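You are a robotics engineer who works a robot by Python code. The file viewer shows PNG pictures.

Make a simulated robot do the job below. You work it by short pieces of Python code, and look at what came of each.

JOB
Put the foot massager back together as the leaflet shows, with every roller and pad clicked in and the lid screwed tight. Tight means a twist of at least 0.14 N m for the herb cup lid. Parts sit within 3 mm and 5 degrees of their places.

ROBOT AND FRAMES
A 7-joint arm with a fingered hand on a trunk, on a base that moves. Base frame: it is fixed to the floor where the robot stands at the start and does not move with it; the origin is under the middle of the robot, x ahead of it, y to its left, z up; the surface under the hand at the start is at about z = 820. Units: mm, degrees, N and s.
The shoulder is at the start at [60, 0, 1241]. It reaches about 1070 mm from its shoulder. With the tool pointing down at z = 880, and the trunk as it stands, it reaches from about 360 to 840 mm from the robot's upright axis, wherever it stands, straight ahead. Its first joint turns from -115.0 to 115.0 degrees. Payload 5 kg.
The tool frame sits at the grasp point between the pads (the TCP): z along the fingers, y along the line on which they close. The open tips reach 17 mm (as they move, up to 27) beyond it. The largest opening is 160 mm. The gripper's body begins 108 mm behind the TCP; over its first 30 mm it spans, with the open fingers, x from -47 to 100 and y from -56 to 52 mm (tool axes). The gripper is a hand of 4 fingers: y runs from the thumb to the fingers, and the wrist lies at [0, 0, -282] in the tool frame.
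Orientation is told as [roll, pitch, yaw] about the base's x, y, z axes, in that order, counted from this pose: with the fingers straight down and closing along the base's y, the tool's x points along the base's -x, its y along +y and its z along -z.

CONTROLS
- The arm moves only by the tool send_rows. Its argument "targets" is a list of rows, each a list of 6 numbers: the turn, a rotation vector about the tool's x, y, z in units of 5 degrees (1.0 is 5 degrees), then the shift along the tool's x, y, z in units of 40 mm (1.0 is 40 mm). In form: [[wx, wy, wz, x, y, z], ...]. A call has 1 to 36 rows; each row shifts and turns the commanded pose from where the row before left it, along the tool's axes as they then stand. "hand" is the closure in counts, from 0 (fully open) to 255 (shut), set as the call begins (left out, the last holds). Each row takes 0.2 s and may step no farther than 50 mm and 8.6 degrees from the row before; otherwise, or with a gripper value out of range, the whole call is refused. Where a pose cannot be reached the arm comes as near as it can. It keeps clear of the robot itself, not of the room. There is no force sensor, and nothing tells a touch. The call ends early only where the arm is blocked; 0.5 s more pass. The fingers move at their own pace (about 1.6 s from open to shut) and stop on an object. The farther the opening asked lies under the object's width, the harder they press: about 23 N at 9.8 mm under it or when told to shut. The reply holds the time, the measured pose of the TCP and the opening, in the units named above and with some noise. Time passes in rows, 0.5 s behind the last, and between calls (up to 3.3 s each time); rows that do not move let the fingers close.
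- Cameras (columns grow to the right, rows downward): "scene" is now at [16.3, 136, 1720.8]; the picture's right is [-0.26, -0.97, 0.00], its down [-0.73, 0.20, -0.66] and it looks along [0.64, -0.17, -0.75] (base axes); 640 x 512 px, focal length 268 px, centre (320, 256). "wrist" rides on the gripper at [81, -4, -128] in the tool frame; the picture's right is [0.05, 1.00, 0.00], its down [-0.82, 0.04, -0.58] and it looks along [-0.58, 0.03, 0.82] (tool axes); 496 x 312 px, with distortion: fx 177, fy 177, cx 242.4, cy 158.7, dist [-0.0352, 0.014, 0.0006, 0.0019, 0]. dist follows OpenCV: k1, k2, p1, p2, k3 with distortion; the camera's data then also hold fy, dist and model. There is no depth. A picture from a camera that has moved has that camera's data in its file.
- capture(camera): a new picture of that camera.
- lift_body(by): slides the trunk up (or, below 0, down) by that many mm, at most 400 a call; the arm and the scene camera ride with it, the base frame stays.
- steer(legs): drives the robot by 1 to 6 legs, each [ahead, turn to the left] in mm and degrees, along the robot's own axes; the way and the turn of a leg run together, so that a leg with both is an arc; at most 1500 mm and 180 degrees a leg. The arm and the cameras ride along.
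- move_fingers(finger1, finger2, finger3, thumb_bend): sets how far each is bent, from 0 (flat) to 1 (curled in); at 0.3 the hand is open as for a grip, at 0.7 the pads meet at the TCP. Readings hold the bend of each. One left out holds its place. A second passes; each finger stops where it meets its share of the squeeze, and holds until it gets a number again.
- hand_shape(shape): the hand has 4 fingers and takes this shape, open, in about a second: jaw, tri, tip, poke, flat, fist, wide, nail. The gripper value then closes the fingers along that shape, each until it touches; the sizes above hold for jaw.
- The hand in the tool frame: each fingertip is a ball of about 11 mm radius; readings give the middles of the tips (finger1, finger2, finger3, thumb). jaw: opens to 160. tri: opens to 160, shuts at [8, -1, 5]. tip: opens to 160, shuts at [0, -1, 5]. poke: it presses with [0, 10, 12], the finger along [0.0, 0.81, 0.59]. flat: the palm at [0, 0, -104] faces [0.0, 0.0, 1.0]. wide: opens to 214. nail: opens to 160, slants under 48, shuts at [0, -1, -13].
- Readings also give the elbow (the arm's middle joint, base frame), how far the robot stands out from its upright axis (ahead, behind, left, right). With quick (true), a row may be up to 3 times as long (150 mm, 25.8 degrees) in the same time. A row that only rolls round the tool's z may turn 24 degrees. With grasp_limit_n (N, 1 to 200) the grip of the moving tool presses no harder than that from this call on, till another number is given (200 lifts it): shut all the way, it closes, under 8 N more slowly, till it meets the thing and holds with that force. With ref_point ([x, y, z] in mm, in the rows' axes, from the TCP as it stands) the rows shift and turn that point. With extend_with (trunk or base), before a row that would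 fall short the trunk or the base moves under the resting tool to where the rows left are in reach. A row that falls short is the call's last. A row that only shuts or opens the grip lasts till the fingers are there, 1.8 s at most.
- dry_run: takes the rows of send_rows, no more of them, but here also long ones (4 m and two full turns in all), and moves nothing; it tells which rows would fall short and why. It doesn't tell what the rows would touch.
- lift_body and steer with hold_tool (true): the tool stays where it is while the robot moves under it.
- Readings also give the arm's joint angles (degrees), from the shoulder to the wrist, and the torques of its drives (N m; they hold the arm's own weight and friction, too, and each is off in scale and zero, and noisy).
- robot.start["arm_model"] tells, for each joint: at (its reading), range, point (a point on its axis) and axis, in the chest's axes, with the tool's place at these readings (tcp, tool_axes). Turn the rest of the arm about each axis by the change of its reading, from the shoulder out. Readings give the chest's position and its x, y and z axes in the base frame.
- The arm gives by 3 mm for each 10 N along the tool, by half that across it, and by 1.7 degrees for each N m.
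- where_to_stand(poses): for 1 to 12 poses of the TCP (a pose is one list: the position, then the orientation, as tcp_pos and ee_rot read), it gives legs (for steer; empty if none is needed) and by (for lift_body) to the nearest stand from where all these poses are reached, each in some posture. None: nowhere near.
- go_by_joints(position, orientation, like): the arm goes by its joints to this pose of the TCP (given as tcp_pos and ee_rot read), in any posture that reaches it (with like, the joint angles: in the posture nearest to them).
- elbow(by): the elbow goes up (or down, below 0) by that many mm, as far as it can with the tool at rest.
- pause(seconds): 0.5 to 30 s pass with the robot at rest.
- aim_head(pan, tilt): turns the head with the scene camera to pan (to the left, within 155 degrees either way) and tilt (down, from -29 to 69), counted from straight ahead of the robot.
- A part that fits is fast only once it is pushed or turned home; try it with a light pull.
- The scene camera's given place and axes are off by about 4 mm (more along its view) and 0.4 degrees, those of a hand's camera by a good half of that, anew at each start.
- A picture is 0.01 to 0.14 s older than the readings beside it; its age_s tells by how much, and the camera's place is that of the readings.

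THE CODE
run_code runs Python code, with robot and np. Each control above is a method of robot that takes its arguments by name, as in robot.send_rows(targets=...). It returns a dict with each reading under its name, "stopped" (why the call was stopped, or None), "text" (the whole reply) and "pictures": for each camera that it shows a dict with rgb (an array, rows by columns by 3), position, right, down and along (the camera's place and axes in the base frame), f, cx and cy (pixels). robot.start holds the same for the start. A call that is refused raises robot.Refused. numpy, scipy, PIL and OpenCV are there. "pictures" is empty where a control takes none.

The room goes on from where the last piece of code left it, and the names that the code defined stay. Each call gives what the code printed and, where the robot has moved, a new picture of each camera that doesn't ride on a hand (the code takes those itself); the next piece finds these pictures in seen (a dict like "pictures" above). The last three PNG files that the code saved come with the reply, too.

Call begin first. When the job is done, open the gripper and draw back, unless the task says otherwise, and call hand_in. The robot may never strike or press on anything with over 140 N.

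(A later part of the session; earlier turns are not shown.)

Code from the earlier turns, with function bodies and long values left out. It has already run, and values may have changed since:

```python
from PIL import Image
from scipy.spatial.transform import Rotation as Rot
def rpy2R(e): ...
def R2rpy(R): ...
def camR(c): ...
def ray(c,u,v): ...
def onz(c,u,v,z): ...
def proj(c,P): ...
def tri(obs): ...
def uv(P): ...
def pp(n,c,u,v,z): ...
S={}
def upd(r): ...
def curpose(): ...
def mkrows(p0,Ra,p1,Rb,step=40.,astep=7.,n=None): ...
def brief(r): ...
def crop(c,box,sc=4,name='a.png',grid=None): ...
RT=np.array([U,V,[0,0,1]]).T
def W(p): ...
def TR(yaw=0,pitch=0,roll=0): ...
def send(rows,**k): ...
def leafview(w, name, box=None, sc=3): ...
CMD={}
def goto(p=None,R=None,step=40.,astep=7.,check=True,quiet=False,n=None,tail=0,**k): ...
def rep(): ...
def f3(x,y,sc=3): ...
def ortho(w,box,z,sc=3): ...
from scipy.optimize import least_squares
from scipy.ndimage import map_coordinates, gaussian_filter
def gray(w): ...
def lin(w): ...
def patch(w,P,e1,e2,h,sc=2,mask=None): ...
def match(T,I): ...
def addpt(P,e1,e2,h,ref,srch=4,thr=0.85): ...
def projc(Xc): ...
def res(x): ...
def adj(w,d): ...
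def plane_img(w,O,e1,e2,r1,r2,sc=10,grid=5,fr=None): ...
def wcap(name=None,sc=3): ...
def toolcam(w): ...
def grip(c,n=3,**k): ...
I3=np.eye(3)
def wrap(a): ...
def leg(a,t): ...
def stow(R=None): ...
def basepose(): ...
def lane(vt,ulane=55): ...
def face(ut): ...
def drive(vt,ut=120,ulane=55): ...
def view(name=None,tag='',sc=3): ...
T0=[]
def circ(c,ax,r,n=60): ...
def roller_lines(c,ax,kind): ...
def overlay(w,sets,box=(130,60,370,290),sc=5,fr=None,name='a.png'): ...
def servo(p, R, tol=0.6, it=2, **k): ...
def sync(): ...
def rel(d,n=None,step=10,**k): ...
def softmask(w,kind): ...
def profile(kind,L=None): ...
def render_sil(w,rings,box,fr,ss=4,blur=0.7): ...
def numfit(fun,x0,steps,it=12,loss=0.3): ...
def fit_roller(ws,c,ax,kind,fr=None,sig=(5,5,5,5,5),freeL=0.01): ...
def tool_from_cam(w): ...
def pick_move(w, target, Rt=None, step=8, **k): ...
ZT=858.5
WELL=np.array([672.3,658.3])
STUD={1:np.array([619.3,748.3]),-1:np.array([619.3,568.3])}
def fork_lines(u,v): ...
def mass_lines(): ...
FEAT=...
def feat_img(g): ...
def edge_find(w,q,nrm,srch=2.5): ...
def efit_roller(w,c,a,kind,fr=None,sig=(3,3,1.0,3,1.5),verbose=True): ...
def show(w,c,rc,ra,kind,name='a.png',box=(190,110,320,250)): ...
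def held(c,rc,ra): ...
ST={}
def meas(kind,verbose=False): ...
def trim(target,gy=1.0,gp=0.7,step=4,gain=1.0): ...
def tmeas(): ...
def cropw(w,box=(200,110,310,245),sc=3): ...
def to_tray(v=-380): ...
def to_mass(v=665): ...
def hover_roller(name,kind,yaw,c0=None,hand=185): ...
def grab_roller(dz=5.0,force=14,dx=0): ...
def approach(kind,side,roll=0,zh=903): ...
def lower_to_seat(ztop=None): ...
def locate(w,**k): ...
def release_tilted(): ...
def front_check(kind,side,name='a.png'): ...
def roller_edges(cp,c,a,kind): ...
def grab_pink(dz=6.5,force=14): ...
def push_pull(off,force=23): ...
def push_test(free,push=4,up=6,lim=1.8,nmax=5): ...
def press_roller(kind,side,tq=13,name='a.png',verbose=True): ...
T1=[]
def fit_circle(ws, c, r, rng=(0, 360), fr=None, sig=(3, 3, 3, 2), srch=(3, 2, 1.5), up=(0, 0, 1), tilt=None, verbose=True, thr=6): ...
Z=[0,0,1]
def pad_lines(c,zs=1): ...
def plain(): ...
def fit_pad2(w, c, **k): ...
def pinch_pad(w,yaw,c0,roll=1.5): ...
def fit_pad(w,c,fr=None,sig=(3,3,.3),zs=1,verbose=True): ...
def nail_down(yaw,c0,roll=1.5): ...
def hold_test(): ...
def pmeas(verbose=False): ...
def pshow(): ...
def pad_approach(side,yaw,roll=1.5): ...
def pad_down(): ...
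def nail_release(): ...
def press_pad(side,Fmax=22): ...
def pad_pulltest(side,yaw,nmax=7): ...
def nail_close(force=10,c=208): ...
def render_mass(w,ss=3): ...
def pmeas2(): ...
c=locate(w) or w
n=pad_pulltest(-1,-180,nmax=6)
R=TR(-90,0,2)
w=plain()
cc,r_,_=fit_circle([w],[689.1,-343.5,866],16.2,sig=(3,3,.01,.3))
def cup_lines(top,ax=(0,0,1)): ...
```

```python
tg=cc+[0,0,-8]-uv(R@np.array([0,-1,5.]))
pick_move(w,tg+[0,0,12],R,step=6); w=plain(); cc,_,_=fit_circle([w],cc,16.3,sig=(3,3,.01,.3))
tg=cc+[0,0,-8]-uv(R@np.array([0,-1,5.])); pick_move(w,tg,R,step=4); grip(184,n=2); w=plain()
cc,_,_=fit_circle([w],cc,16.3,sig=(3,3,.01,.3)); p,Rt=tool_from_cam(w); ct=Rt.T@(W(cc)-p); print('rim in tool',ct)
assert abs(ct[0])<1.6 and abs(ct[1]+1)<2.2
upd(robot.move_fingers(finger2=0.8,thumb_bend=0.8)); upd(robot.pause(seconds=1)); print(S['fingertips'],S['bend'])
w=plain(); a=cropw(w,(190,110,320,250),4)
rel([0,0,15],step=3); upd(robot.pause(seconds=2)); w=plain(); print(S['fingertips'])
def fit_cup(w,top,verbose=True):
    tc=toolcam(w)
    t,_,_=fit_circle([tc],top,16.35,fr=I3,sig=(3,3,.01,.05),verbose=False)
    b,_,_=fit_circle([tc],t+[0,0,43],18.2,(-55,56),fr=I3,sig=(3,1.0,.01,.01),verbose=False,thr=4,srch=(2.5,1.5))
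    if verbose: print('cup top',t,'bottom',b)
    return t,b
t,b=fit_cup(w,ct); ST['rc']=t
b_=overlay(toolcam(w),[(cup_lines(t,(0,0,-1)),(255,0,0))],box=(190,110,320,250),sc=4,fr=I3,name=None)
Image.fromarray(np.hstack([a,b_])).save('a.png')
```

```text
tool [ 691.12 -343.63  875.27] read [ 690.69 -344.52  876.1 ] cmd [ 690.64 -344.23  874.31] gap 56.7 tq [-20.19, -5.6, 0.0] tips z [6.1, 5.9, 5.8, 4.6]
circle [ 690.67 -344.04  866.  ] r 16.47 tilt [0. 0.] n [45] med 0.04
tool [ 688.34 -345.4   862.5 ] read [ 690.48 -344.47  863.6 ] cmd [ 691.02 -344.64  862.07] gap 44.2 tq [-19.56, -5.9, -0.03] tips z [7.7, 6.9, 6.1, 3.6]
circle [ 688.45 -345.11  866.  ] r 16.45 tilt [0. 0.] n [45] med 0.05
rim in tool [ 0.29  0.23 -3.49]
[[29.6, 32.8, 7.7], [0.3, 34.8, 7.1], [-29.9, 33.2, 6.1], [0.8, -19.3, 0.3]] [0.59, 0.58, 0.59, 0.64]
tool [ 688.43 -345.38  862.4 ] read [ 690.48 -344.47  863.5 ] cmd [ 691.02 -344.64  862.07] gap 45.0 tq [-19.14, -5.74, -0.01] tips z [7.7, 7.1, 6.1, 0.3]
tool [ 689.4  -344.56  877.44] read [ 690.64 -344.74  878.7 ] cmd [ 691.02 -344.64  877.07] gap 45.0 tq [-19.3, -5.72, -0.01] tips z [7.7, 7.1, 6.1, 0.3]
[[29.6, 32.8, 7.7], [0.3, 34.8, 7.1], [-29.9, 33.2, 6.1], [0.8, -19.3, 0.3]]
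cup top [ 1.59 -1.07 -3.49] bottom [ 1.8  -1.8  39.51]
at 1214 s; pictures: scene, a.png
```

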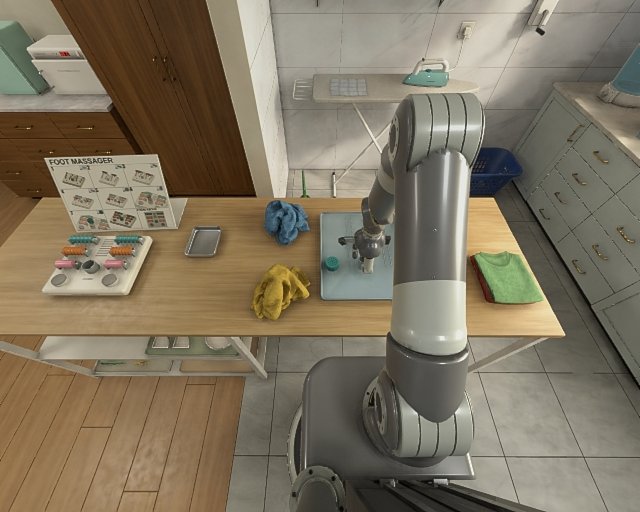

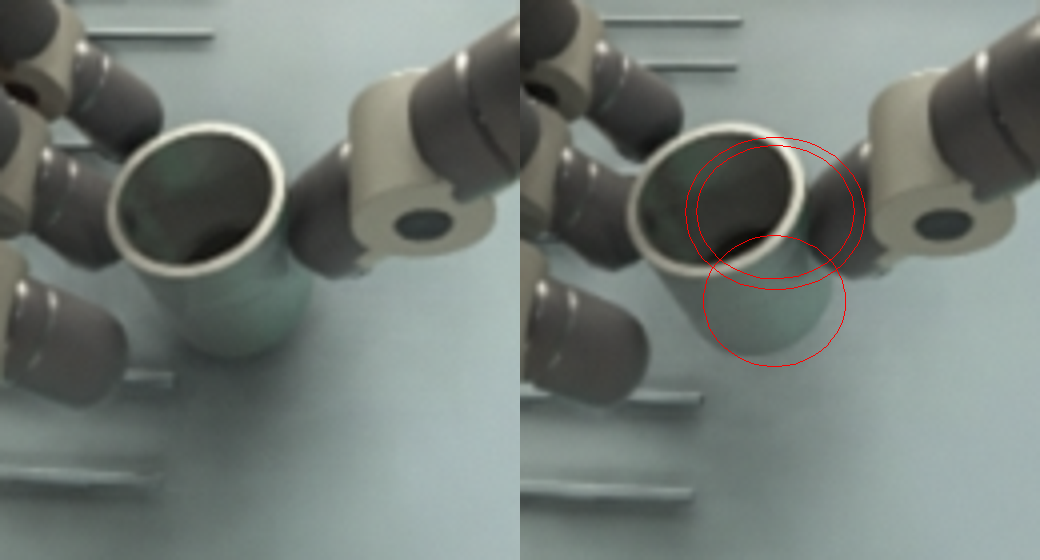

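```python
rel([0,0,-14.5],step=2); plain()
upd(robot.move_fingers(thumb_bend=0.6)); upd(robot.move_fingers(thumb_bend=0.56)); grip(160,n=3); w=plain(); a=cropw(w,(190,110,320,250),3)
rel([0,0,45],step=8)
upd(robot.hand_shape(shape='tip')); grip(170,n=4,grasp_limit_n=14); upd(robot.pause(seconds=1)); w=plain(); print(S['fingertips'])
cc,r_,_=fit_circle([w],[690,-344.5,866],16.4,sig=(4,4,.01,.1),srch=(5,3,1.5))
b=overlay(w,[(cup_lines(cc),(255,0,0))],box=(190,130,320,270),sc=3,name=None)
Image.fromarray(np.hstack([a,b])).save('a.png')
```

```text
tool [ 690.72 -345.47  862.79] read [ 689.57 -344.05  863.6 ] cmd [ 691.02 -344.64  862.57] gap 45.0 tq [-20.01, -5.51, 0.03] tips z [7.7, 7.1, 6.1, 0.3]
tool [ 690.62 -345.49  862.89] read [ 689.47 -344.07  863.7 ] cmd [ 691.02 -344.64  862.57] gap 59.4 tq [-19.95, -5.83, 0.02] tips z [6.9, 5.9, 6.6, 4.2]
tool [ 689.66 -344.69  908.69] read [ 690.16 -344.43  909.4 ] cmd [ 691.02 -344.64  907.57] gap 52.2 tq [-18.42, -6.56, -0.05] tips z [-15.0, 5.5, -15.0, 4.6]
[[30.2, 123.1, -15.0], [0.5, 36.8, 5.5], [-30.5, 125.1, -15.0], [-0.4, -39.2, 4.6]]
circle [ 694.91 -345.36  866.  ] r 16.40 tilt [0. 0.] n [45] med 0.05
at 1227 s; pictures: scene, a.png
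```

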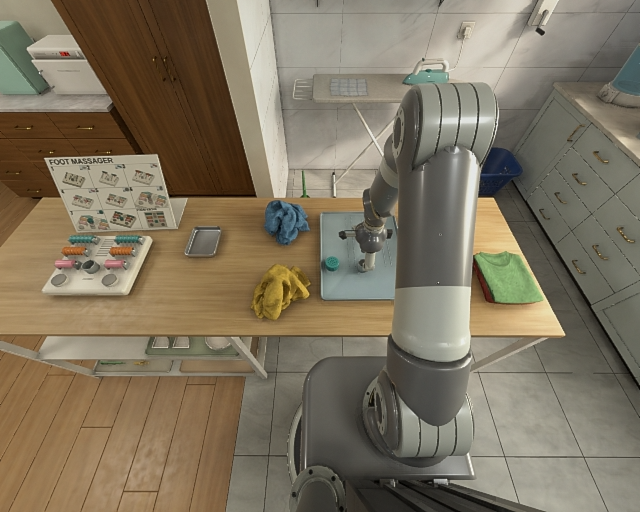

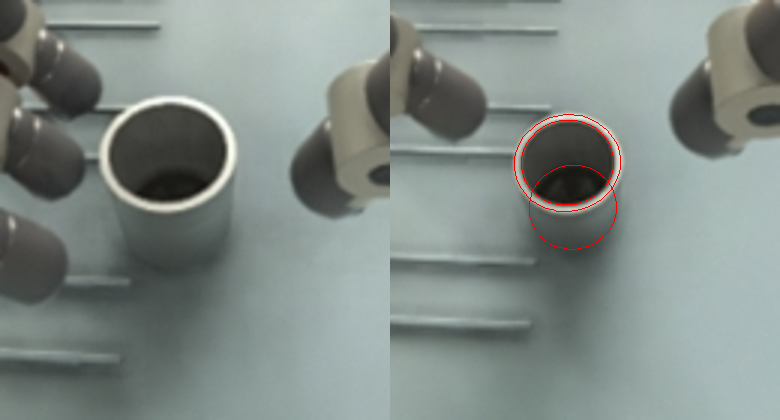

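```python
R=TR(-90,0,1.5); G=np.array([0,-0.5,5.])
tg=cc+[0,0,-8]-uv(R@G)
pick_move(w,tg+[0,0,20],R,step=6); w=plain(); cc,_,_=fit_circle([w],cc,16.4,sig=(3,3,.01,.1))
tg=cc+[0,0,-8]-uv(R@G); pick_move(w,tg,R,step=4); w=plain()
cc,_,_=fit_circle([w],cc,16.4,sig=(3,3,.01,.1)); p,Rt=tool_from_cam(w); ct=Rt.T@(W(cc)-p); print('rim in tool',ct)
assert abs(ct[0])<1.6 and abs(ct[1]+0.5)<2
grip(255,n=6,grasp_limit_n=10); print(S['fingertips'],S['bend'])
w=plain(); a=cropw(w,(190,110,320,250),4)
rel([0,0,15],step=3); upd(robot.pause(seconds=2)); w=plain(); print(S['fingertips'])
t,b=fit_cup(w,ct); ST['rc']=t
b_=overlay(toolcam(w),[(cup_lines(t,(0,0,-1)),(255,0,0))],box=(190,110,320,250),sc=4,fr=I3,name=None)
Image.fromarray(np.hstack([a,b_])).save('a.png')
```

```text
tool [ 696.19 -345.3   881.45] read [ 696.14 -343.22  882.  ] cmd [ 696.63 -345.31  881.9 ] gap 52.2 tq [-19.81, -5.99, 0.0] tips z [-15.0, 5.5, -15.0, 4.6]
circle [ 695.98 -345.22  866.  ] r 16.37 tilt [0. 0.] n [45] med 0.05
tool [ 695.25 -345.46  863.47] read [ 695.08 -343.97  865.2 ] cmd [ 696.78 -345.23  863.46] gap 52.2 tq [-20.03, -5.82, 0.01] tips z [-15.0, 5.5, -15.0, 4.6]
circle [ 694.69 -344.86  866.  ] r 16.39 tilt [ 0. -0.] n [45] med 0.06
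rim in tool [ 0.6  -0.49 -2.54]
[[29.1, 95.4, 4.2], [1.3, 25.9, 6.6], [-29.7, 98.2, 2.5], [-0.2, -27.8, 3.7]] [0.26, 0.62, 0.24, 0.62]
tool [ 696.24 -345.1   862.64] read [ 695.15 -343.85  864.5 ] cmd [ 696.78 -345.23  863.46] gap 32.6 tq [-20.01, -5.47, 0.0] tips z [3.9, 6.6, 2.5, 3.7]
tool [ 696.01 -345.54  879.24] read [ 696.1  -345.38  879.7 ] cmd [ 696.78 -345.23  878.46] gap 32.0 tq [-19.47, -6.34, -0.01] tips z [3.9, 6.6, 2.5, 3.7]
[[30.8, 95.3, 3.9], [1.3, 25.9, 6.6], [-29.7, 98.2, 2.5], [-0.2, -27.8, 3.7]]
cup top [ 0.23  1.02 -2.54] bottom [ 0.26 -0.28 40.46]
at 1238 s; pictures: scene, a.png
```

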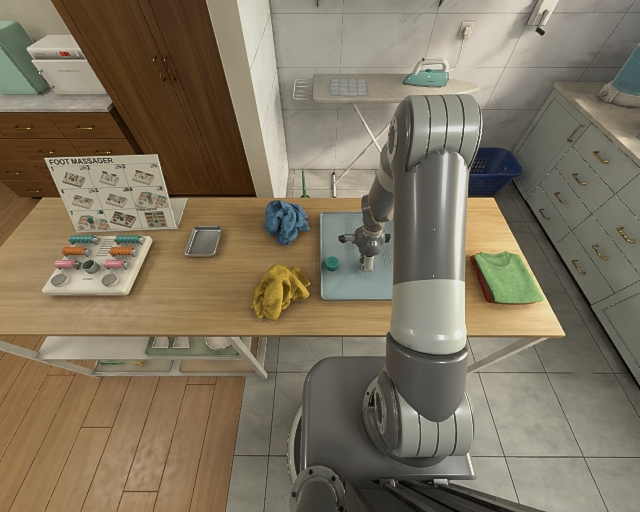

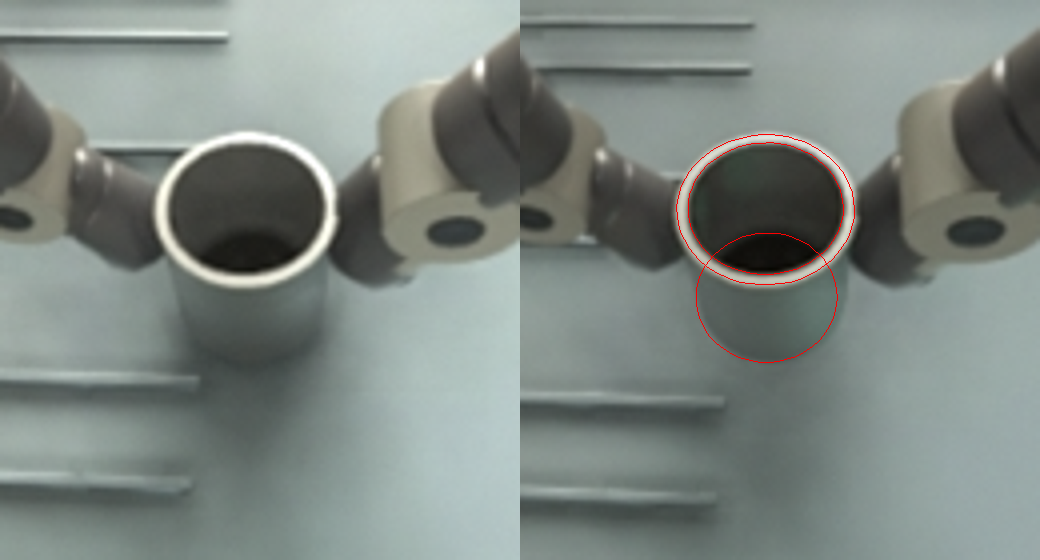

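```python
goto([696,-345,1010],step=20,quiet=True)
to_mass(660); print(S['finger_gap'],S['fingertips'])
goto([*WELL,990],TR(-90,0,1.5),quiet=True); goto([WELL[0],WELL[1]+60,975],TR(-90,0,1.5),quiet=True)
w=view(None,'m'); c=locate(w); t,b=fit_cup(w,ST['rc'])
i1=overlay(toolcam(w),[(cup_lines(t,(0,0,-1)),(255,0,0))],box=(190,120,320,250),sc=5,fr=I3,name=None)
goto([WELL[0],WELL[1],945],TR(-90,0,1.5),quiet=True,step=15)
w=view(None,'m'); c=locate(w); t,b=fit_cup(w,ST['rc'])
i2=overlay(c or w,[(mass_lines(),(255,0,0))],box=(190,120,320,250),sc=5,name=None)
Image.fromarray(np.hstack([i1,i2])).save('a.png'); print(uv(tool_from_cam(c or w)[0]))
```

```text
lane end [ 53.  663.4  89.3]
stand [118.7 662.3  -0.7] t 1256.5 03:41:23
31.8 [[30.8, 95.3, 3.9], [1.3, 25.9, 6.6], [-29.7, 98.2, 2.5], [-0.2, -27.8, 3.7]]
locate [-0.67  0.29  0.28 -0.02 -0.02  0.02] n 5 [11, 12, 14, 16, 17] rms 0.43
cup top [ 0.18  1.24 -2.54] bottom [-0.02 -0.09 40.46]
locate [-0.75 -0.67  0.39 -0.05 -0.02 -0.07] n 7 [11, 12, 13, 14, 15, 16, 17] rms 0.10
cup top [ 0.16  1.23 -2.54] bottom [ 0.35 -0.03 40.46]
[671.49 658.14 945.18]
at 1261 s; pictures: scene, a.png
```

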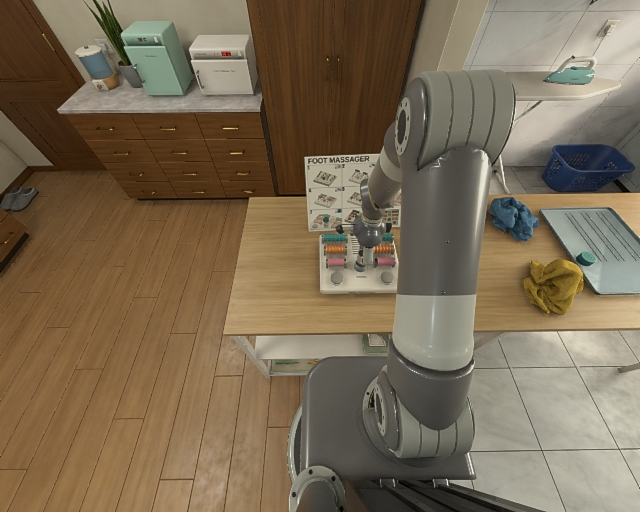

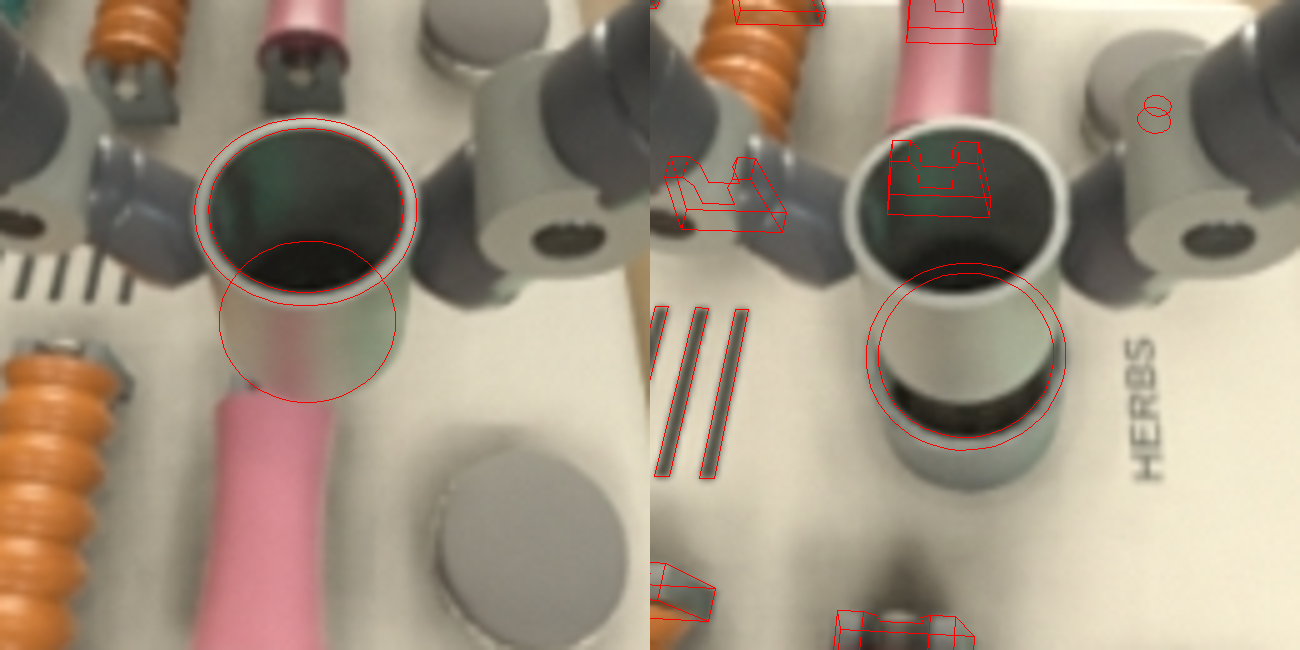

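```python
def cmeas(fitb=True):
    w=view(None,'m'); c=locate(w,verbose=False); t,b=fit_cup(w,ST['rc'],False); p,R=tool_from_cam(c or w)
    if fitb: ST['cb']=b
    hb=uv(p+R@ST['cb']); ST.update(w=w,c=c,hc=hb)
    print('bottom',hb,'top',uv(p+R@t),'top in hand',t,'tool',uv(p),'cmd',uv(CMD['p']),'gap',S['finger_gap'],'tq',S['joint torques'][1:6:2]); return hb
hb=cmeas(); d=np.array([*WELL,893])-hb; rel(d,step=4); hb=cmeas()
for i in range(3):
    d=np.array([*WELL,890.5])-hb
    if i and np.abs(d[:2]).max()<0.5: break
    d[:2]*=0.7; rel(d,step=2); hb=cmeas(False)
free=S['joint torques'][1]; ims=[cropw(ST['w'],(190,110,320,250))]
for i in range(3):
    rel([0,0,-4],step=1.5); cmeas(False); ims.append(cropw(ST['w'],(190,110,320,250)))
    if S['joint torques'][1]>free+1.2: break
Image.fromarray(np.hstack(ims)).save('a.png')
```

```text
bottom [672.32 658.39 904.95] top [672.57 658.29 947.97] top in hand [ 0.16  1.23 -2.54] tool [671.4  658.12 945.4 ] cmd [672.3 658.3 945. ] gap 31.8 tq [-18.06, -6.82, -0.01]
bottom [672.3  658.81 893.12] top [672.61 658.78 936.14] top in hand [ 0.19  1.23 -2.54] tool [671.44 658.59 933.57] cmd [672.28 658.21 933.05] gap 31.8 tq [-19.17, -7.07, -0.05]
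bottom [672.24 658.5  889.39] top [672.48 658.49 932.41] top in hand [ 0.19  1.23 -2.54] tool [671.31 658.3  929.84] cmd [672.28 657.85 930.43] gap 31.8 tq [-18.8, -6.39, -0.02]
bottom [672.37 658.23 885.89] top [672.75 658.2  928.91] top in hand [ 0.19  1.23 -2.54] tool [671.57 658.02 926.34] cmd [672.28 657.85 926.43] gap 31.8 tq [-18.49, -6.93, 0.02]
bottom [672.38 657.48 882.25] top [672.78 657.33 925.27] top in hand [ 0.08  1.23 -2.54] tool [671.6  657.25 922.7 ] cmd [672.28 657.85 922.43] gap 31.7 tq [-18.38, -6.46, -0.06]
bottom [672.52 657.63 878.21] top [672.86 657.5  921.23] top in hand [ 0.12  1.22 -2.54] tool [671.7  657.39 918.66] cmd [672.28 657.85 918.43] gap 31.7 tq [-18.92, -6.19, -0.08]
at 1268 s; pictures: scene, a.png
```

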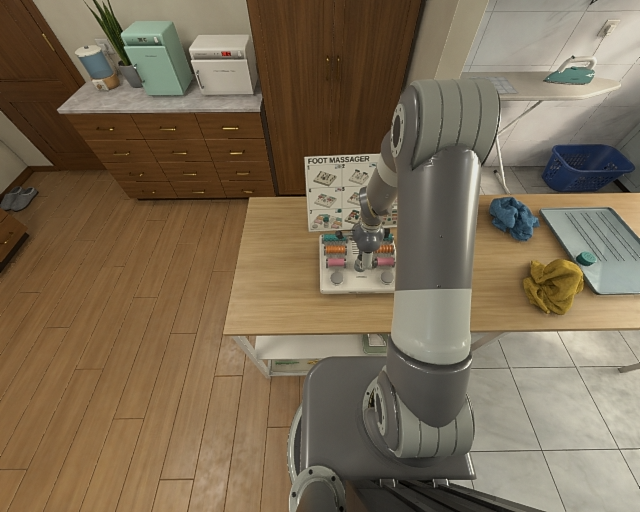

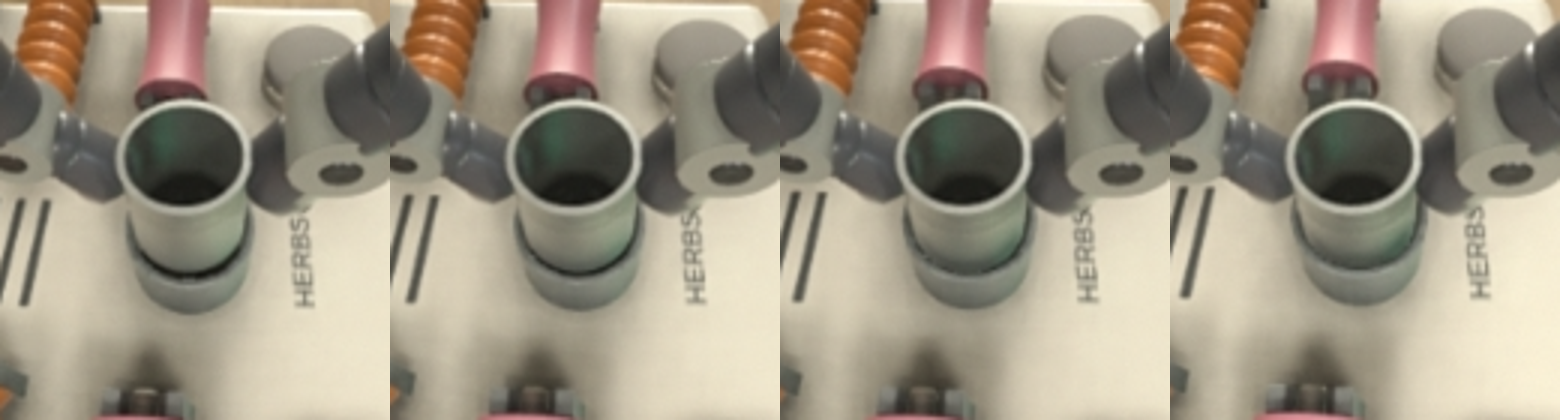

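```python
rel([0,0.4,-8],step=1.5); cmeas(False); ims=[]
for i in range(6):
    rel([0,0,-2.5],step=1.3); cmeas(False); ims.append(cropw(ST['w'],(190,110,320,250)))
    if S['joint torques'][1]>free+1.3: break
Image.fromarray(np.hstack(ims[-3:])).save('a.png'); print(S['fingertips'])
```

```text
bottom [673.   657.97 869.39] top [673.34 657.83 912.41] top in hand [ 0.14  1.21 -2.54] tool [672.18 657.69 909.84] cmd [672.28 658.25 910.43] gap 31.7 tq [-19.6, -6.75, -0.06]
bottom [673.12 658.13 867.04] top [673.37 658.12 910.06] top in hand [ 0.18  1.2  -2.54] tool [672.23 657.95 907.49] cmd [672.28 658.25 907.93] gap 31.7 tq [-19.19, -7.0, -0.02]
bottom [672.81 658.29 865.48] top [673.08 658.21 908.5 ] top in hand [ 0.17  1.17 -2.54] tool [671.97 658.04 905.93] cmd [672.28 658.25 905.43] gap 31.7 tq [-18.93, -6.49, -0.12]
bottom [672.96 658.41 863.34] top [673.16 658.31 906.36] top in hand [ 0.17  1.17 -2.54] tool [672.05 658.14 903.79] cmd [672.28 658.25 902.93] gap 31.7 tq [-18.64, -5.77, -0.09]
bottom [673.32 658.46 862.46] top [673.13 658.23 905.47] top in hand [ 0.02  0.91 -2.54] tool [672.29 658.21 902.9 ] cmd [672.28 658.25 900.43] gap 32.1 tq [-16.63, -5.09, -0.09]
[[30.8, 95.3, 3.9], [0.1, 24.9, 5.4], [-29.7, 98.2, 2.5], [-0.2, -27.8, 3.7]]
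at 1275 s; pictures: scene, a.png
```

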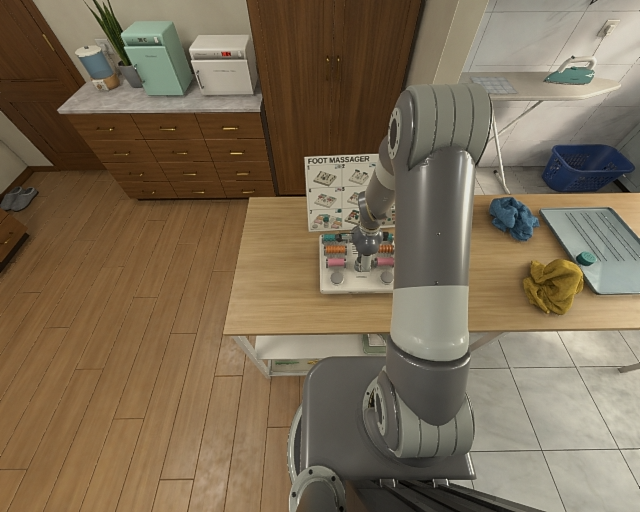

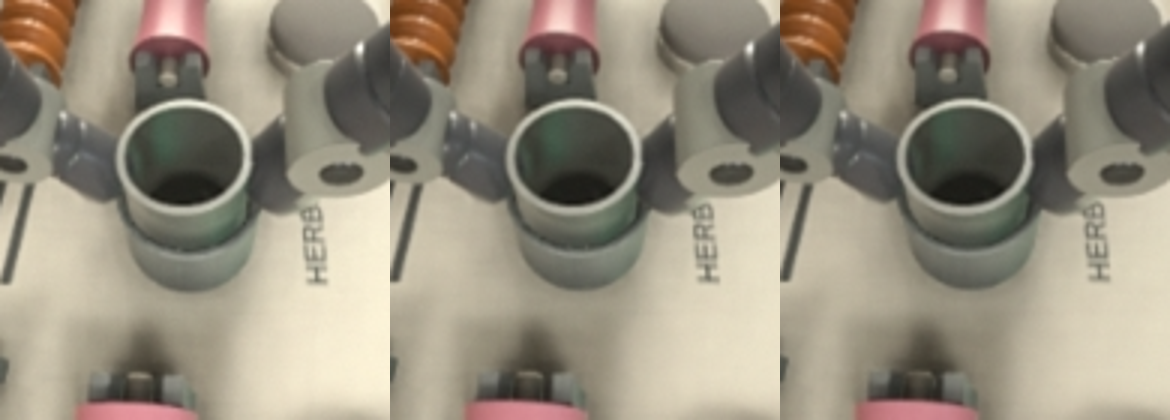

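```python
rel([0,0,3],step=1); grip(175,n=4); w=plain(); a=cropw(w,(190,110,320,250),4)
rel([0,0,50],step=8); upd(robot.hand_shape(shape='jaw'))
CV=[]
for p_,R_ in [([660,680,945],TR(-90,-15)),([640,658,945],TR(-20,-10)),([700,658,950],TR(0,5))]:
    goto([p_[0],p_[1],970],R_,quiet=True); goto(p_,R_,quiet=True); w=view(None,'m'); CV.append(locate(w) or w)
cc,r_,tl=fit_circle(CV,[*WELL,902],16.4,sig=(3,3,3,.2),tilt=2,srch=(4,2.5,1.5))
b=overlay(CV[0],[(cup_lines(cc),(255,0,0)),([circ([*WELL,888],Z,22.2)],(0,0,255))],box=(190,130,320,270),sc=4,name=None)
Image.fromarray(np.hstack([a,b])).save('a.png')
```

```text
tool [672.73 658.24 903.1 ] read [672.96 658.67 902.8 ] cmd [672.28 658.25 903.43] gap 51.4 tq [-18.93, -6.6, 0.04] tips z [-14.6, 6.2, -15.5, 4.6]
locate [-0.5  -0.28  0.17 -0.03 -0.04  0.01] n 6 [11, 12, 13, 14, 15, 17] rms 0.12
locate [-1.78 -0.91  0.2  -0.   -0.05  0.27] n 6 [12, 13, 14, 15, 16, 17] rms 0.06
locate [-0.17 -0.    0.97  0.   -0.03  0.09] n 6 [12, 13, 14, 15, 16, 17] rms 0.10
circle [672.49 658.26 902.23] r 16.73 tilt [ 2.97 -0.18] n [45, 40, 45] med 0.14
at 1289 s; pictures: scene, a.png
```

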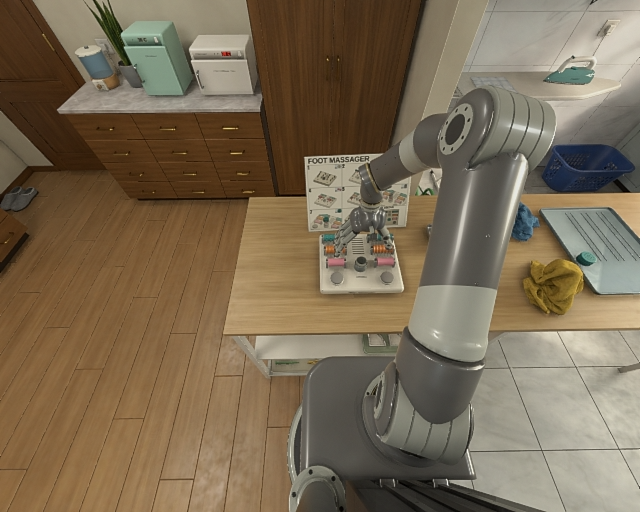

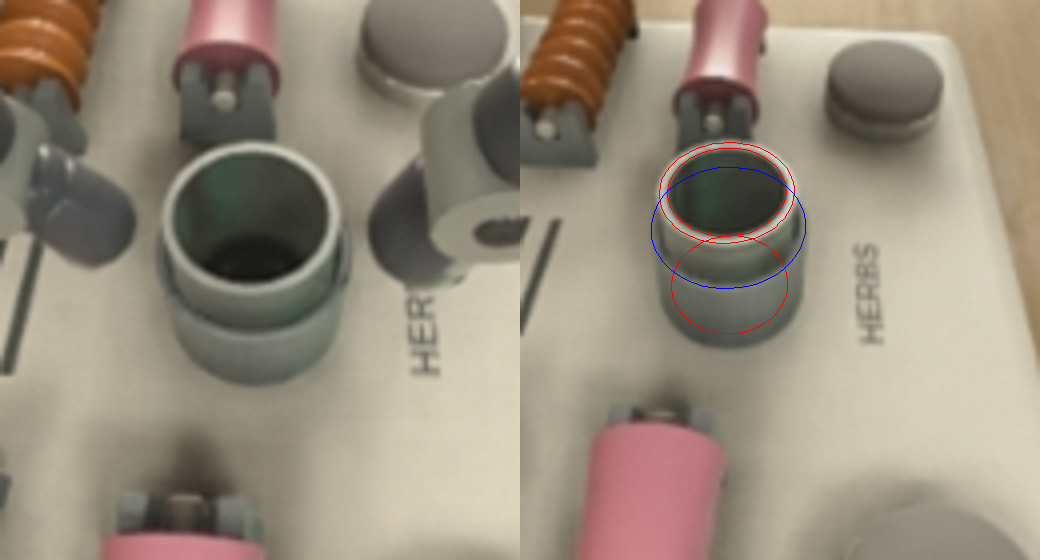

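```python
SKIP={18}
R=TR(-90,0,1.5); goto([*WELL,975],R,quiet=True); grip(236,n=4,grasp_limit_n=23); upd(robot.pause(seconds=1)); print(S['fingertips'])
goto([WELL[0]+0.7,WELL[1],934],R,quiet=True,step=10); w=tmeas(); free=S['joint torques'][1]
pick_move(ST['c'] or w,[WELL[0]+0.7,WELL[1],925],R,step=3)
for k in range(7):
    rel([0,0,-2.5],step=1.3); tmeas(); F=(S['joint torques'][1]-free)/0.49
    if F>10: break
print(F); Image.fromarray(cropw(ST['w'],(170,110,330,260),3)).save('a.png')
rel([0,0,50],step=8); grip(0,n=3)
w=view(None,'m'); c=locate(w) or w; fit_circle([c],[*WELL,902],16.6,sig=(3,3,.01,.1))
# reach of the screwing stroke
p0=W([*WELL,960]); rows=mkrows(CMD['p'],CMD['R'],p0,TR(50,0))
print(robot.dry_run(targets=[[float(x) for x in q] for q in rows+[[0,0,4,0,0,0]]*16][:36])['text'][:400],len(rows))
```

```text
[[30.4, 16.7, 5.6], [0.2, 16.8, 6.1], [-29.9, 16.0, 7.3], [0.0, -19.6, 4.0]]
tool [673.93 657.78 933.11] read [673.86 658.77 934.3 ] cmd [673.  658.3 934. ] fix [0.9  0.53 1.23] gap 11.3 tq [-18.94, -6.9, 0.03] tips z [5.6, 6.1, 7.3, 4.0]
tool [672.48 658.77 922.36] read [672.71 659.34 923.6 ] cmd [672.07 658.82 923.39] fix [-0.15  0.46  0.71] gap 11.3 tq [-18.48, -6.22, -0.02] tips z [5.6, 6.1, 7.3, 4.0]
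tool [672.24 658.83 922.27] read [672.96 659.6  922.8 ] cmd [672.07 658.82 920.89] fix [ 0.35 -0.48 -0.37] gap 11.4 tq [-17.55, -5.86, 0.06] tips z [5.6, 5.7, 7.3, 4.0]
tool [673.7  659.   920.82] read [672.63 659.22 921.4 ] cmd [672.07 658.82 918.39] fix [ 0.54 -0.    0.25] gap 11.2 tq [-15.83, -4.25, 0.11] tips z [5.6, 5.8, 7.3, 4.0]
tool [672.83 659.13 920.77] read [672.26 659.54 921.5 ] cmd [672.07 658.82 915.89] fix [-0.27  0.77  0.15] gap 11.8 tq [-13.77, -4.08, 0.1] tips z [5.6, 5.7, 7.3, 4.0]
10.55102040816327
locate [-0.95 -0.61  0.64 -0.05 -0.04  0.05] n 7 [11, 12, 13, 14, 15, 16, 17] rms 0.08
circle [672.21 658.37 902.  ] r 16.50 tilt [0. 0.] n [45] med 0.05
every row is in reach
fingertips at the last pose, as now bent (base frame): [[713.0, 457.0, 954.0], [709.0, 487.0, 954.0], [705.0, 517.0, 953.0], [891.0, 512.0, 956.0]] 21
at 1309 s; pictures: scene, a.png
```

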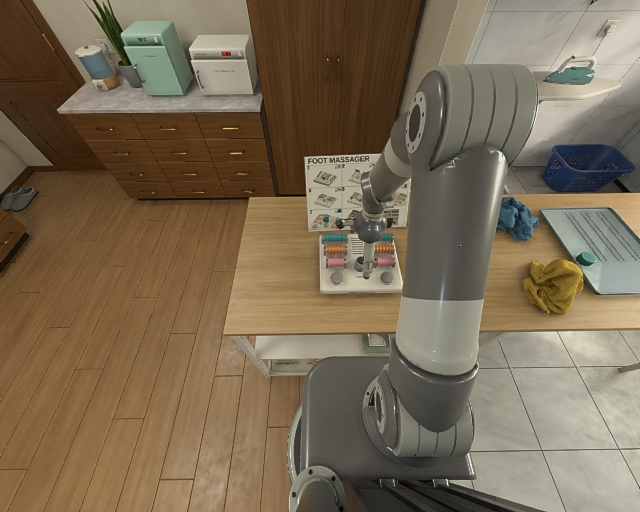

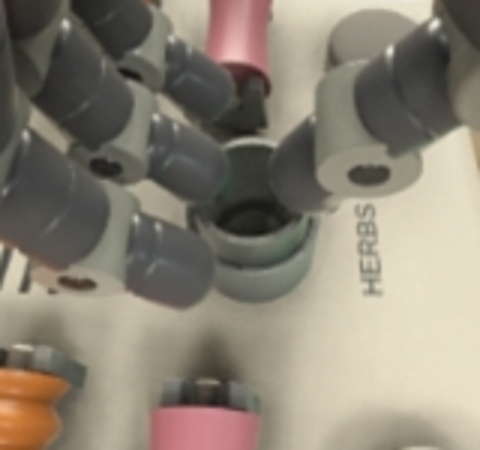

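```python
to_tray(-260)
R=TR(-112,0,0)
goto([711,-229,970],R,quiet=True,hand=148,grasp_limit_n=14)
goto([711,-229,890],R,quiet=True,step=20)
w=plain(); print(S['fingertips'])
def holes(w,c,fr=None,rad=21,sc=5):
    # dark holes in the lid's top, on the plane through c
    im=plane_img(w,c,(1,0,0),(0,1,0),(-rad-4,rad+4),(-rad-4,rad+4),sc,0,fr).astype(float).mean(2)
    g=gaussian_filter(im,0.7*sc)/gaussian_filter(im,3*sc)
    from scipy.ndimage import minimum_filter
    ys,xs=np.nonzero((g==minimum_filter(g,4*sc))&(g<0.88)); out=[]
    for x,y in zip(xs,ys):
        if np.hypot(x/sc-rad-4,y/sc-rad-4)>rad: continue
        k=int(1.6*sc); pa=np.clip(1-g[y-k:y+k+1,x-k:x+k+1],0,None)**2; yy,xx=np.mgrid[-k:k+1,-k:k+1]
        out.append([(x+(pa*xx).sum()/pa.sum())/sc-rad-4,(y+(pa*yy).sum()/pa.sum())/sc-rad-4])
    return np.array(out)+np.array(c[:2])
H=holes(w,[711,-229,850]); print(len(H),H.mean(0),np.sort(np.linalg.norm(H-H.mean(0),axis=1)))
def lid_lines(top,zs=1):
    top=np.array(top,float); return [circ(top,Z,24),circ(top-[0,0,2*zs],Z,26),circ(top-[0,0,27*zs],Z,26)]
overlay(w,[(lid_lines([*H.mean(0),850]),(255,0,0))],box=(150,110,360,290),sc=4)
obs=[]
for v_ in [T1[1],T1[2],T1[3],T0[5],T0[4],w]:
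    h=holes(v_,[711,-228.6,850]); 
    if len(h)==19: obs.append((v_,*proj(v_,W([*h.mean(0),850]))[0]))
P,e=tri(obs); print(len(obs),uv(P),np.round(e,2).tolist())
```

```text
lane end [  53.  -262.5  -89.8]
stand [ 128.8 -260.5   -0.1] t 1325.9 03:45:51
tool [ 711.22 -229.53  888.03] read [ 710.47 -229.08  889.1 ] cmd [ 711. -229.  890.] gap 66.5 tq [-20.19, -6.59, -0.03] tips z [6.2, 6.0, 6.5, 4.6]
[[30.0, 44.4, 6.2], [-0.4, 43.7, 6.0], [-29.6, 43.8, 6.5], [0.2, -46.4, 4.6]]
19 [ 711.87 -229.96] [ 0.02  7.48  7.48  7.49  7.51  7.51  7.52 15.3  15.31 15.32 15.32 15.34 15.35 15.37 15.37 15.38 15.38 15.38 15.41]
code108:10: RuntimeWarning: invalid value encountered in divide
  g=gaussian_filter(im,0.7*sc)/gaussian_filter(im,3*sc)
5 [ 711.98 -228.4   851.07] [[-0.83, 0.7], [-1.22, -1.0], [-0.16, 0.64], [0.62, 0.82], [-0.39, -0.89]]
at 1329 s; pictures: scene, a.png
```

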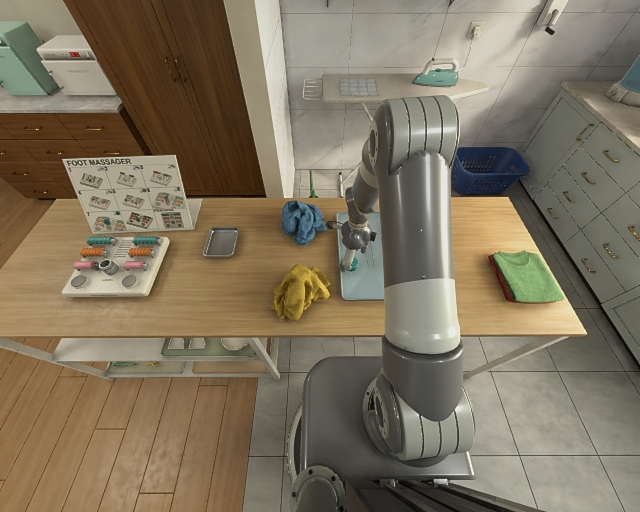

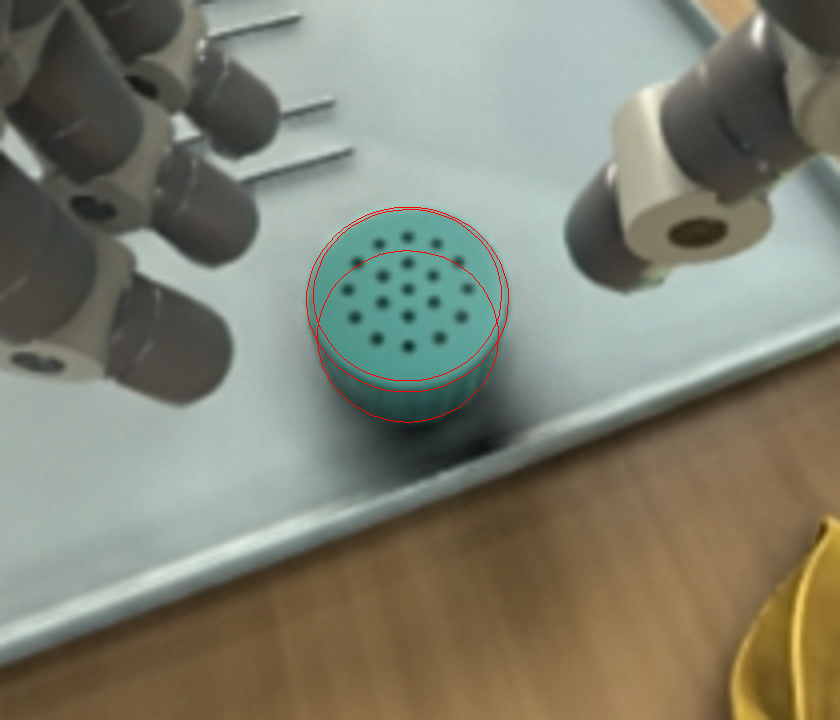

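```python
ZL=850.7
H=holes(w,[711.5,-229.5,ZL]); lc=np.array([*H.mean(0),ZL]); PAT=H-H.mean(0)
print(np.round(np.sort(np.degrees(np.arctan2(PAT[:,1],PAT[:,0]))[np.linalg.norm(PAT,axis=1)>10]),1))
def lid_pose(w,c,fr=None,zs=1):
    # pose of the lid's top from its holes: centre, normal, angle of the hole pattern (mod 30, counter-clockwise seen from above)
    fr=RT if fr is None else fr; c=np.array(c,float)
    for k in range(2):
        H=holes(w,c,fr); c[:2]=H.mean(0)
    assert len(H)==19,len(H)
    q=proj(w,np.c_[H,np.full(19,c[2])]@fr.T); d=H-H.mean(0); rr=np.linalg.norm(d,axis=1); an=np.arctan2(d[:,1],d[:,0])
    out=rr>0.75*rr.max(); inn=(rr>0.25*rr.max())&~out
    ao=np.angle(np.exp(12j*an[out]).sum())/12; ai=np.angle(np.exp(6j*an[inn]).sum())/6
    A=np.where(out,ao+np.round((an-ao)/(np.pi/6))*np.pi/6,ai+np.round((an-ai)/(np.pi/3))*np.pi/3); Rr=np.where(out,RO,np.where(inn,RI,0))
    M=np.stack([Rr*np.cos(A),Rr*np.sin(A),0*A],1)
    f=lambda x:(proj(w,(c+x[:3]+Rot.from_rotvec(x[3:]).apply(M))@fr.T)-q).ravel()
    so=least_squares(f,np.zeros(6)); x=so.x
    return c+x[:3],Rot.from_rotvec(x[3:]).apply([0,0,1.]),zs*np.degrees(ai+x[5]),np.sqrt((so.fun**2).mean())
rr=np.linalg.norm(PAT,axis=1); RO=rr[rr>10].mean(); RI=rr[(rr>3)&(rr<10)].mean(); print(RO,RI)
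print(lid_pose(w,lc))
G=np.array([0,-0.8,5.]); tg=lc+[0,0,-9]-uv(R@G)
pick_move(w,tg+[0,0,14],R,step=6); w=plain(); lc=np.array([*holes(w,lc).mean(0),ZL]); tg=lc+[0,0,-9]-uv(R@G)
pick_move(w,tg,R,step=4); w=plain(); print('in tool',lid_pose(toolcam(w),[0,-1,-4],I3,-1))
grip(255,n=6,grasp_limit_n=12); print(S['fingertips'],S['bend'])
w=plain(); print('in tool',lid_pose(toolcam(w),[0,-1,-4],I3,-1)); a=cropw(w,(170,110,340,260),4)
rel([0,0,15],step=3); upd(robot.pause(seconds=3)); w=plain(); print(S['fingertips'])
lp=lid_pose(toolcam(w),[0,-1,-4],I3,-1); print('in tool',lp); ST['rc']=lp[0]
Image.fromarray(np.hstack([a,cropw(w,(170,110,340,260),4)])).save('a.png')
```

```text
[-168.4 -138.8 -108.5  -78.6  -48.7  -18.5   11.5   41.4   71.4  101.5  131.2  161.6]
15.287405941800168 7.4691360845369035
(array([ 711.99, -229.59,  850.81]), array([-0., -0.,  1.]), np.float64(11.541651263589065), np.float64(0.025381452860676623))
tool [ 712.29 -229.62  861.23] read [ 712.07 -229.86  861.8 ] cmd [ 712.5  -229.41  862.67] gap 66.5 tq [-20.9, -6.16, -0.04] tips z [6.2, 6.0, 6.5, 4.6]
tool [ 711.99 -231.14  847.29] read [ 711.01 -229.68  847.1 ] cmd [ 711.92 -229.73  848.15] gap 66.5 tq [-20.87, -6.25, 0.09] tips z [6.2, 6.0, 6.5, 4.6]
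in tool (array([ 0.99, -0.89, -4.64]), array([0., 0., 1.]), np.float64(3.5132696432155757), np.float64(0.03391918027527364))
[[30.1, 18.3, 6.4], [-0.5, 35.7, 5.6], [-30.4, 14.4, 7.0], [0.1, -38.1, 5.4]] [0.66, 0.57, 0.68, 0.58]
tool [ 712.   -231.05  847.5 ] read [ 710.99 -229.58  847.3 ] cmd [ 711.92 -229.73  848.15] gap 33.7 tq [-21.4, -5.5, -0.01] tips z [6.4, 6.0, 6.1, 3.3]
in tool (array([ 2.52,  0.4 , -5.06]), array([-0.  , -0.01,  1.  ]), np.float64(8.54278261811256), np.float64(0.041721417743229954))
tool [ 712.8  -229.47  861.51] read [ 713.25 -228.26  862.3 ] cmd [ 711.92 -229.73  863.15] gap 34.2 tq [-21.1, -6.38, 0.06] tips z [6.1, 6.0, 4.8, 4.3]
[[30.1, 18.0, 6.1], [-0.4, 33.8, 6.0], [-29.7, 9.9, 4.8], [0.3, -35.4, 4.3]]
in tool (array([ 2.38,  0.83, -5.43]), array([ 0.01, -0.02,  1.  ]), np.float64(8.912481450969885), np.float64(0.03673330879448152))
at 1340 s; pictures: scene, a.png
```

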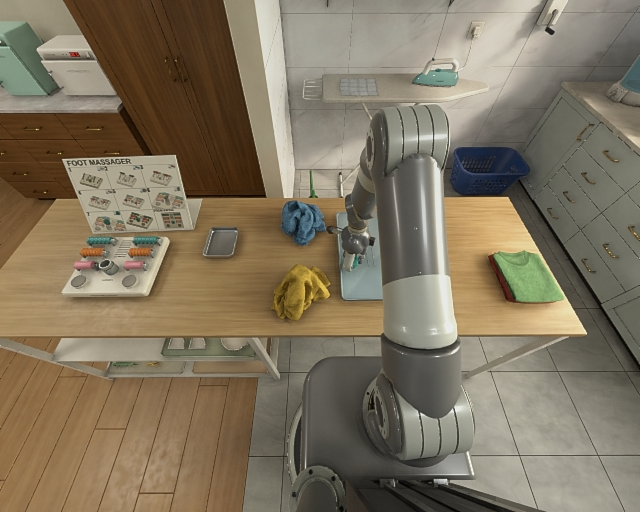

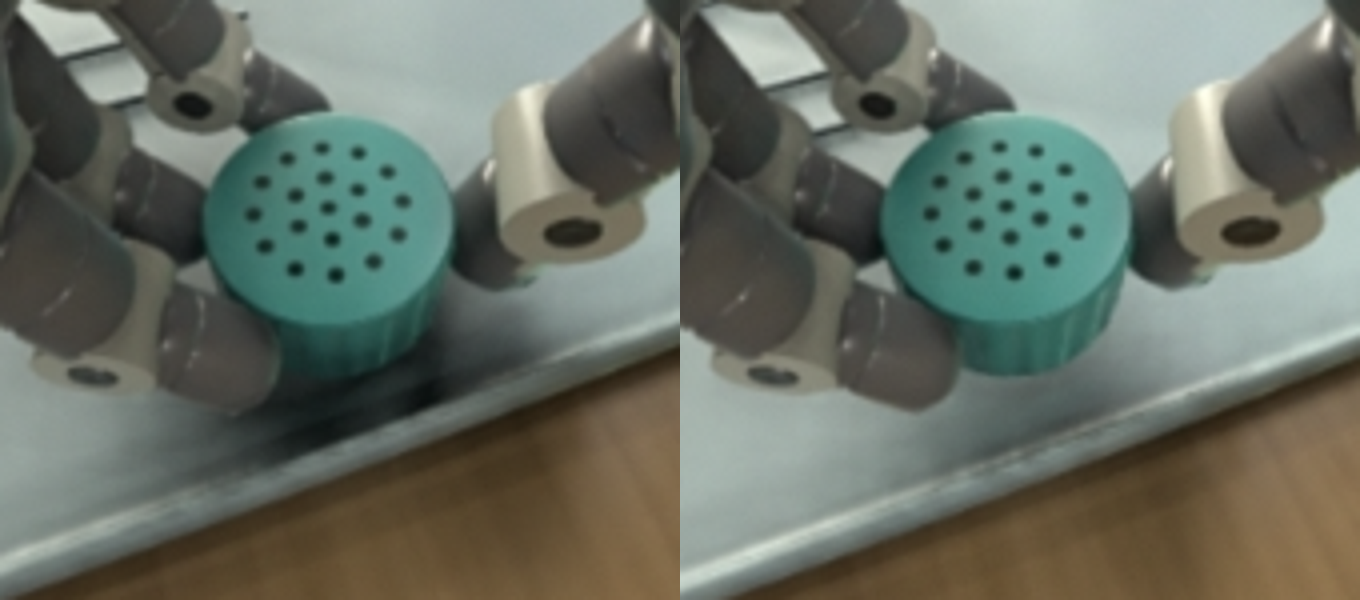

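```python
for i in range(3):
    rel([0,0,10],step=10); rel([0,0,-10],step=10); upd(robot.pause(seconds=8)); w=view(None,'g')
    lp=lid_pose(toolcam(w),ST['rc'],I3,-1); print(lp,S['fingertips'],S['joint torques'][4:]); ST['rc']=lp[0]
```

```text
(array([ 2.24, -0.05, -5.1 ]), array([ 0.02, -0.01,  1.  ]), np.float64(9.066076255613908), np.float64(0.04190417646328635)) [[30.0, 17.4, 5.5], [-0.2, 32.6, 6.0], [-29.5, 10.5, 7.0], [-0.3, -36.6, 3.9]] [0.08, 0.04, -0.19]
(array([ 2.27, -0.05, -5.16]), array([ 0.02, -0.01,  1.  ]), np.float64(9.00222456575807), np.float64(0.04185361160396105)) [[30.0, 17.4, 5.5], [-0.2, 32.6, 6.0], [-29.5, 10.5, 7.0], [-0.3, -36.6, 3.9]] [0.05, 0.05, -0.18]
(array([ 2.25, -0.05, -5.12]), array([ 0.02, -0.01,  1.  ]), np.float64(9.085447958362113), np.float64(0.04124027739534287)) [[30.0, 17.4, 5.5], [-0.2, 32.6, 6.0], [-29.5, 10.5, 7.0], [-0.3, -36.6, 3.9]] [0.02, 0.01, -0.27]
at 1370 s; pictures: scene
```

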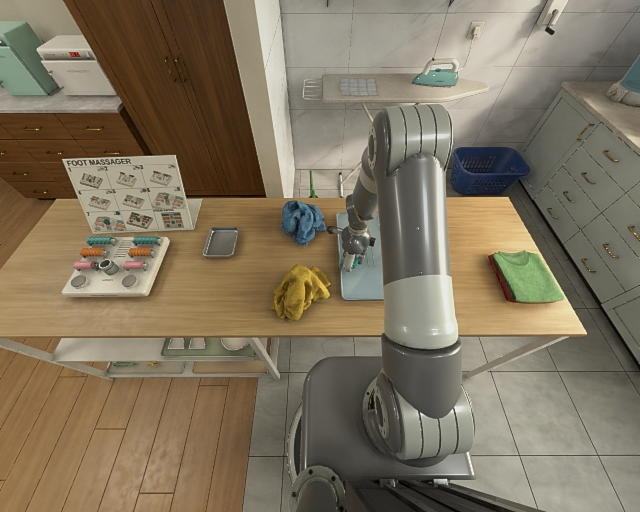

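```python
goto([712,-229,1010],step=20,quiet=True)
to_mass(660)
def lmeas(pr=True):
    w=view(None,'m'); c=locate(w,verbose=False); lp=lid_pose(toolcam(w),ST['rc'],I3,-1); p,R=tool_from_cam(c or w)
    top=uv(p+R@lp[0]); nrm=uv(R@-lp[1]); yaw=np.degrees(np.arctan2(*uv(-R[:,0])[[1,0]]))
    ST.update(w=w,c=c,rc=lp[0],ln=lp[1],top=top,nrm=nrm,la=lp[2]); 
    if pr: print('top',top,'tilt',np.degrees(nrm[:2]),'yaw %.1f'%yaw,'in hand',lp[0],'ang %.1f'%lp[2],'cmdz %.1f'%uv(CMD['p'])[2],'fix',None if c is None else c['fix'][[0,1,5]],'tq2 %.1f'%S['joint torques'][1],'tq7',S['joint torques'][6],'q7',S['joint angles'][6])
    return top
def spin(deg,dz=0,per=12,dxy=(0,0)):
    # turn about the vertical through the lid's centre; deg>0 is clockwise seen from above
    n=int(np.ceil(abs(deg)/per)); rows=[]; p,R=CMD['p'].copy(),CMD['R'].copy(); c=p+R@ST['rc']
    for i in range(n):
        Rd=Rot.from_rotvec([0,0,-np.radians(deg/n)]).as_matrix(); c=c+W([dxy[0],dxy[1],dz])/n; R2=Rd@R; p2=c-R2@ST['rc']
        rows+=mkrows(p,R,p2,R2,n=1 if per<=8 else 2); p,R=p2,R2
    r=send(rows); CMD['p'],CMD['R']=p,R
    assert not r['stopped']
goto([*WELL,1000],TR(-20,0),quiet=True); goto([*WELL,965],TR(45,0),quiet=True); lmeas()
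for i in range(5):
    spin(64,per=8); lmeas()
print(S['joint angles'],S['elbow'])
```

```text
lane end [ 52.1 652.6  91.6]
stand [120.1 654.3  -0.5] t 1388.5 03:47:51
locate: too few 0
Traceback (most recent call last):
  File "code111", line 18, in <module>
    goto([*WELL,1000],TR(-20,0),quiet=True); goto([*WELL,965],TR(45,0),quiet=True); lmeas()
                                                                                    ~~~~~^^
  File "code111", line 5, in lmeas
    w=view(None,'m'); c=locate(w,verbose=False); lp=lid_pose(toolcam(w),ST['rc'],I3,-1); p,R=tool_from_cam(c or w)
                                                    ~~~~~~~~^^^^^^^^^^^^^^^^^^^^^^^^^^^
  File "code109", line 10, in lid_pose
    assert len(H)==19,len(H)
           ^^^^^^^^^^
AssertionError: 17
at 1394 s; pictures: scene
```

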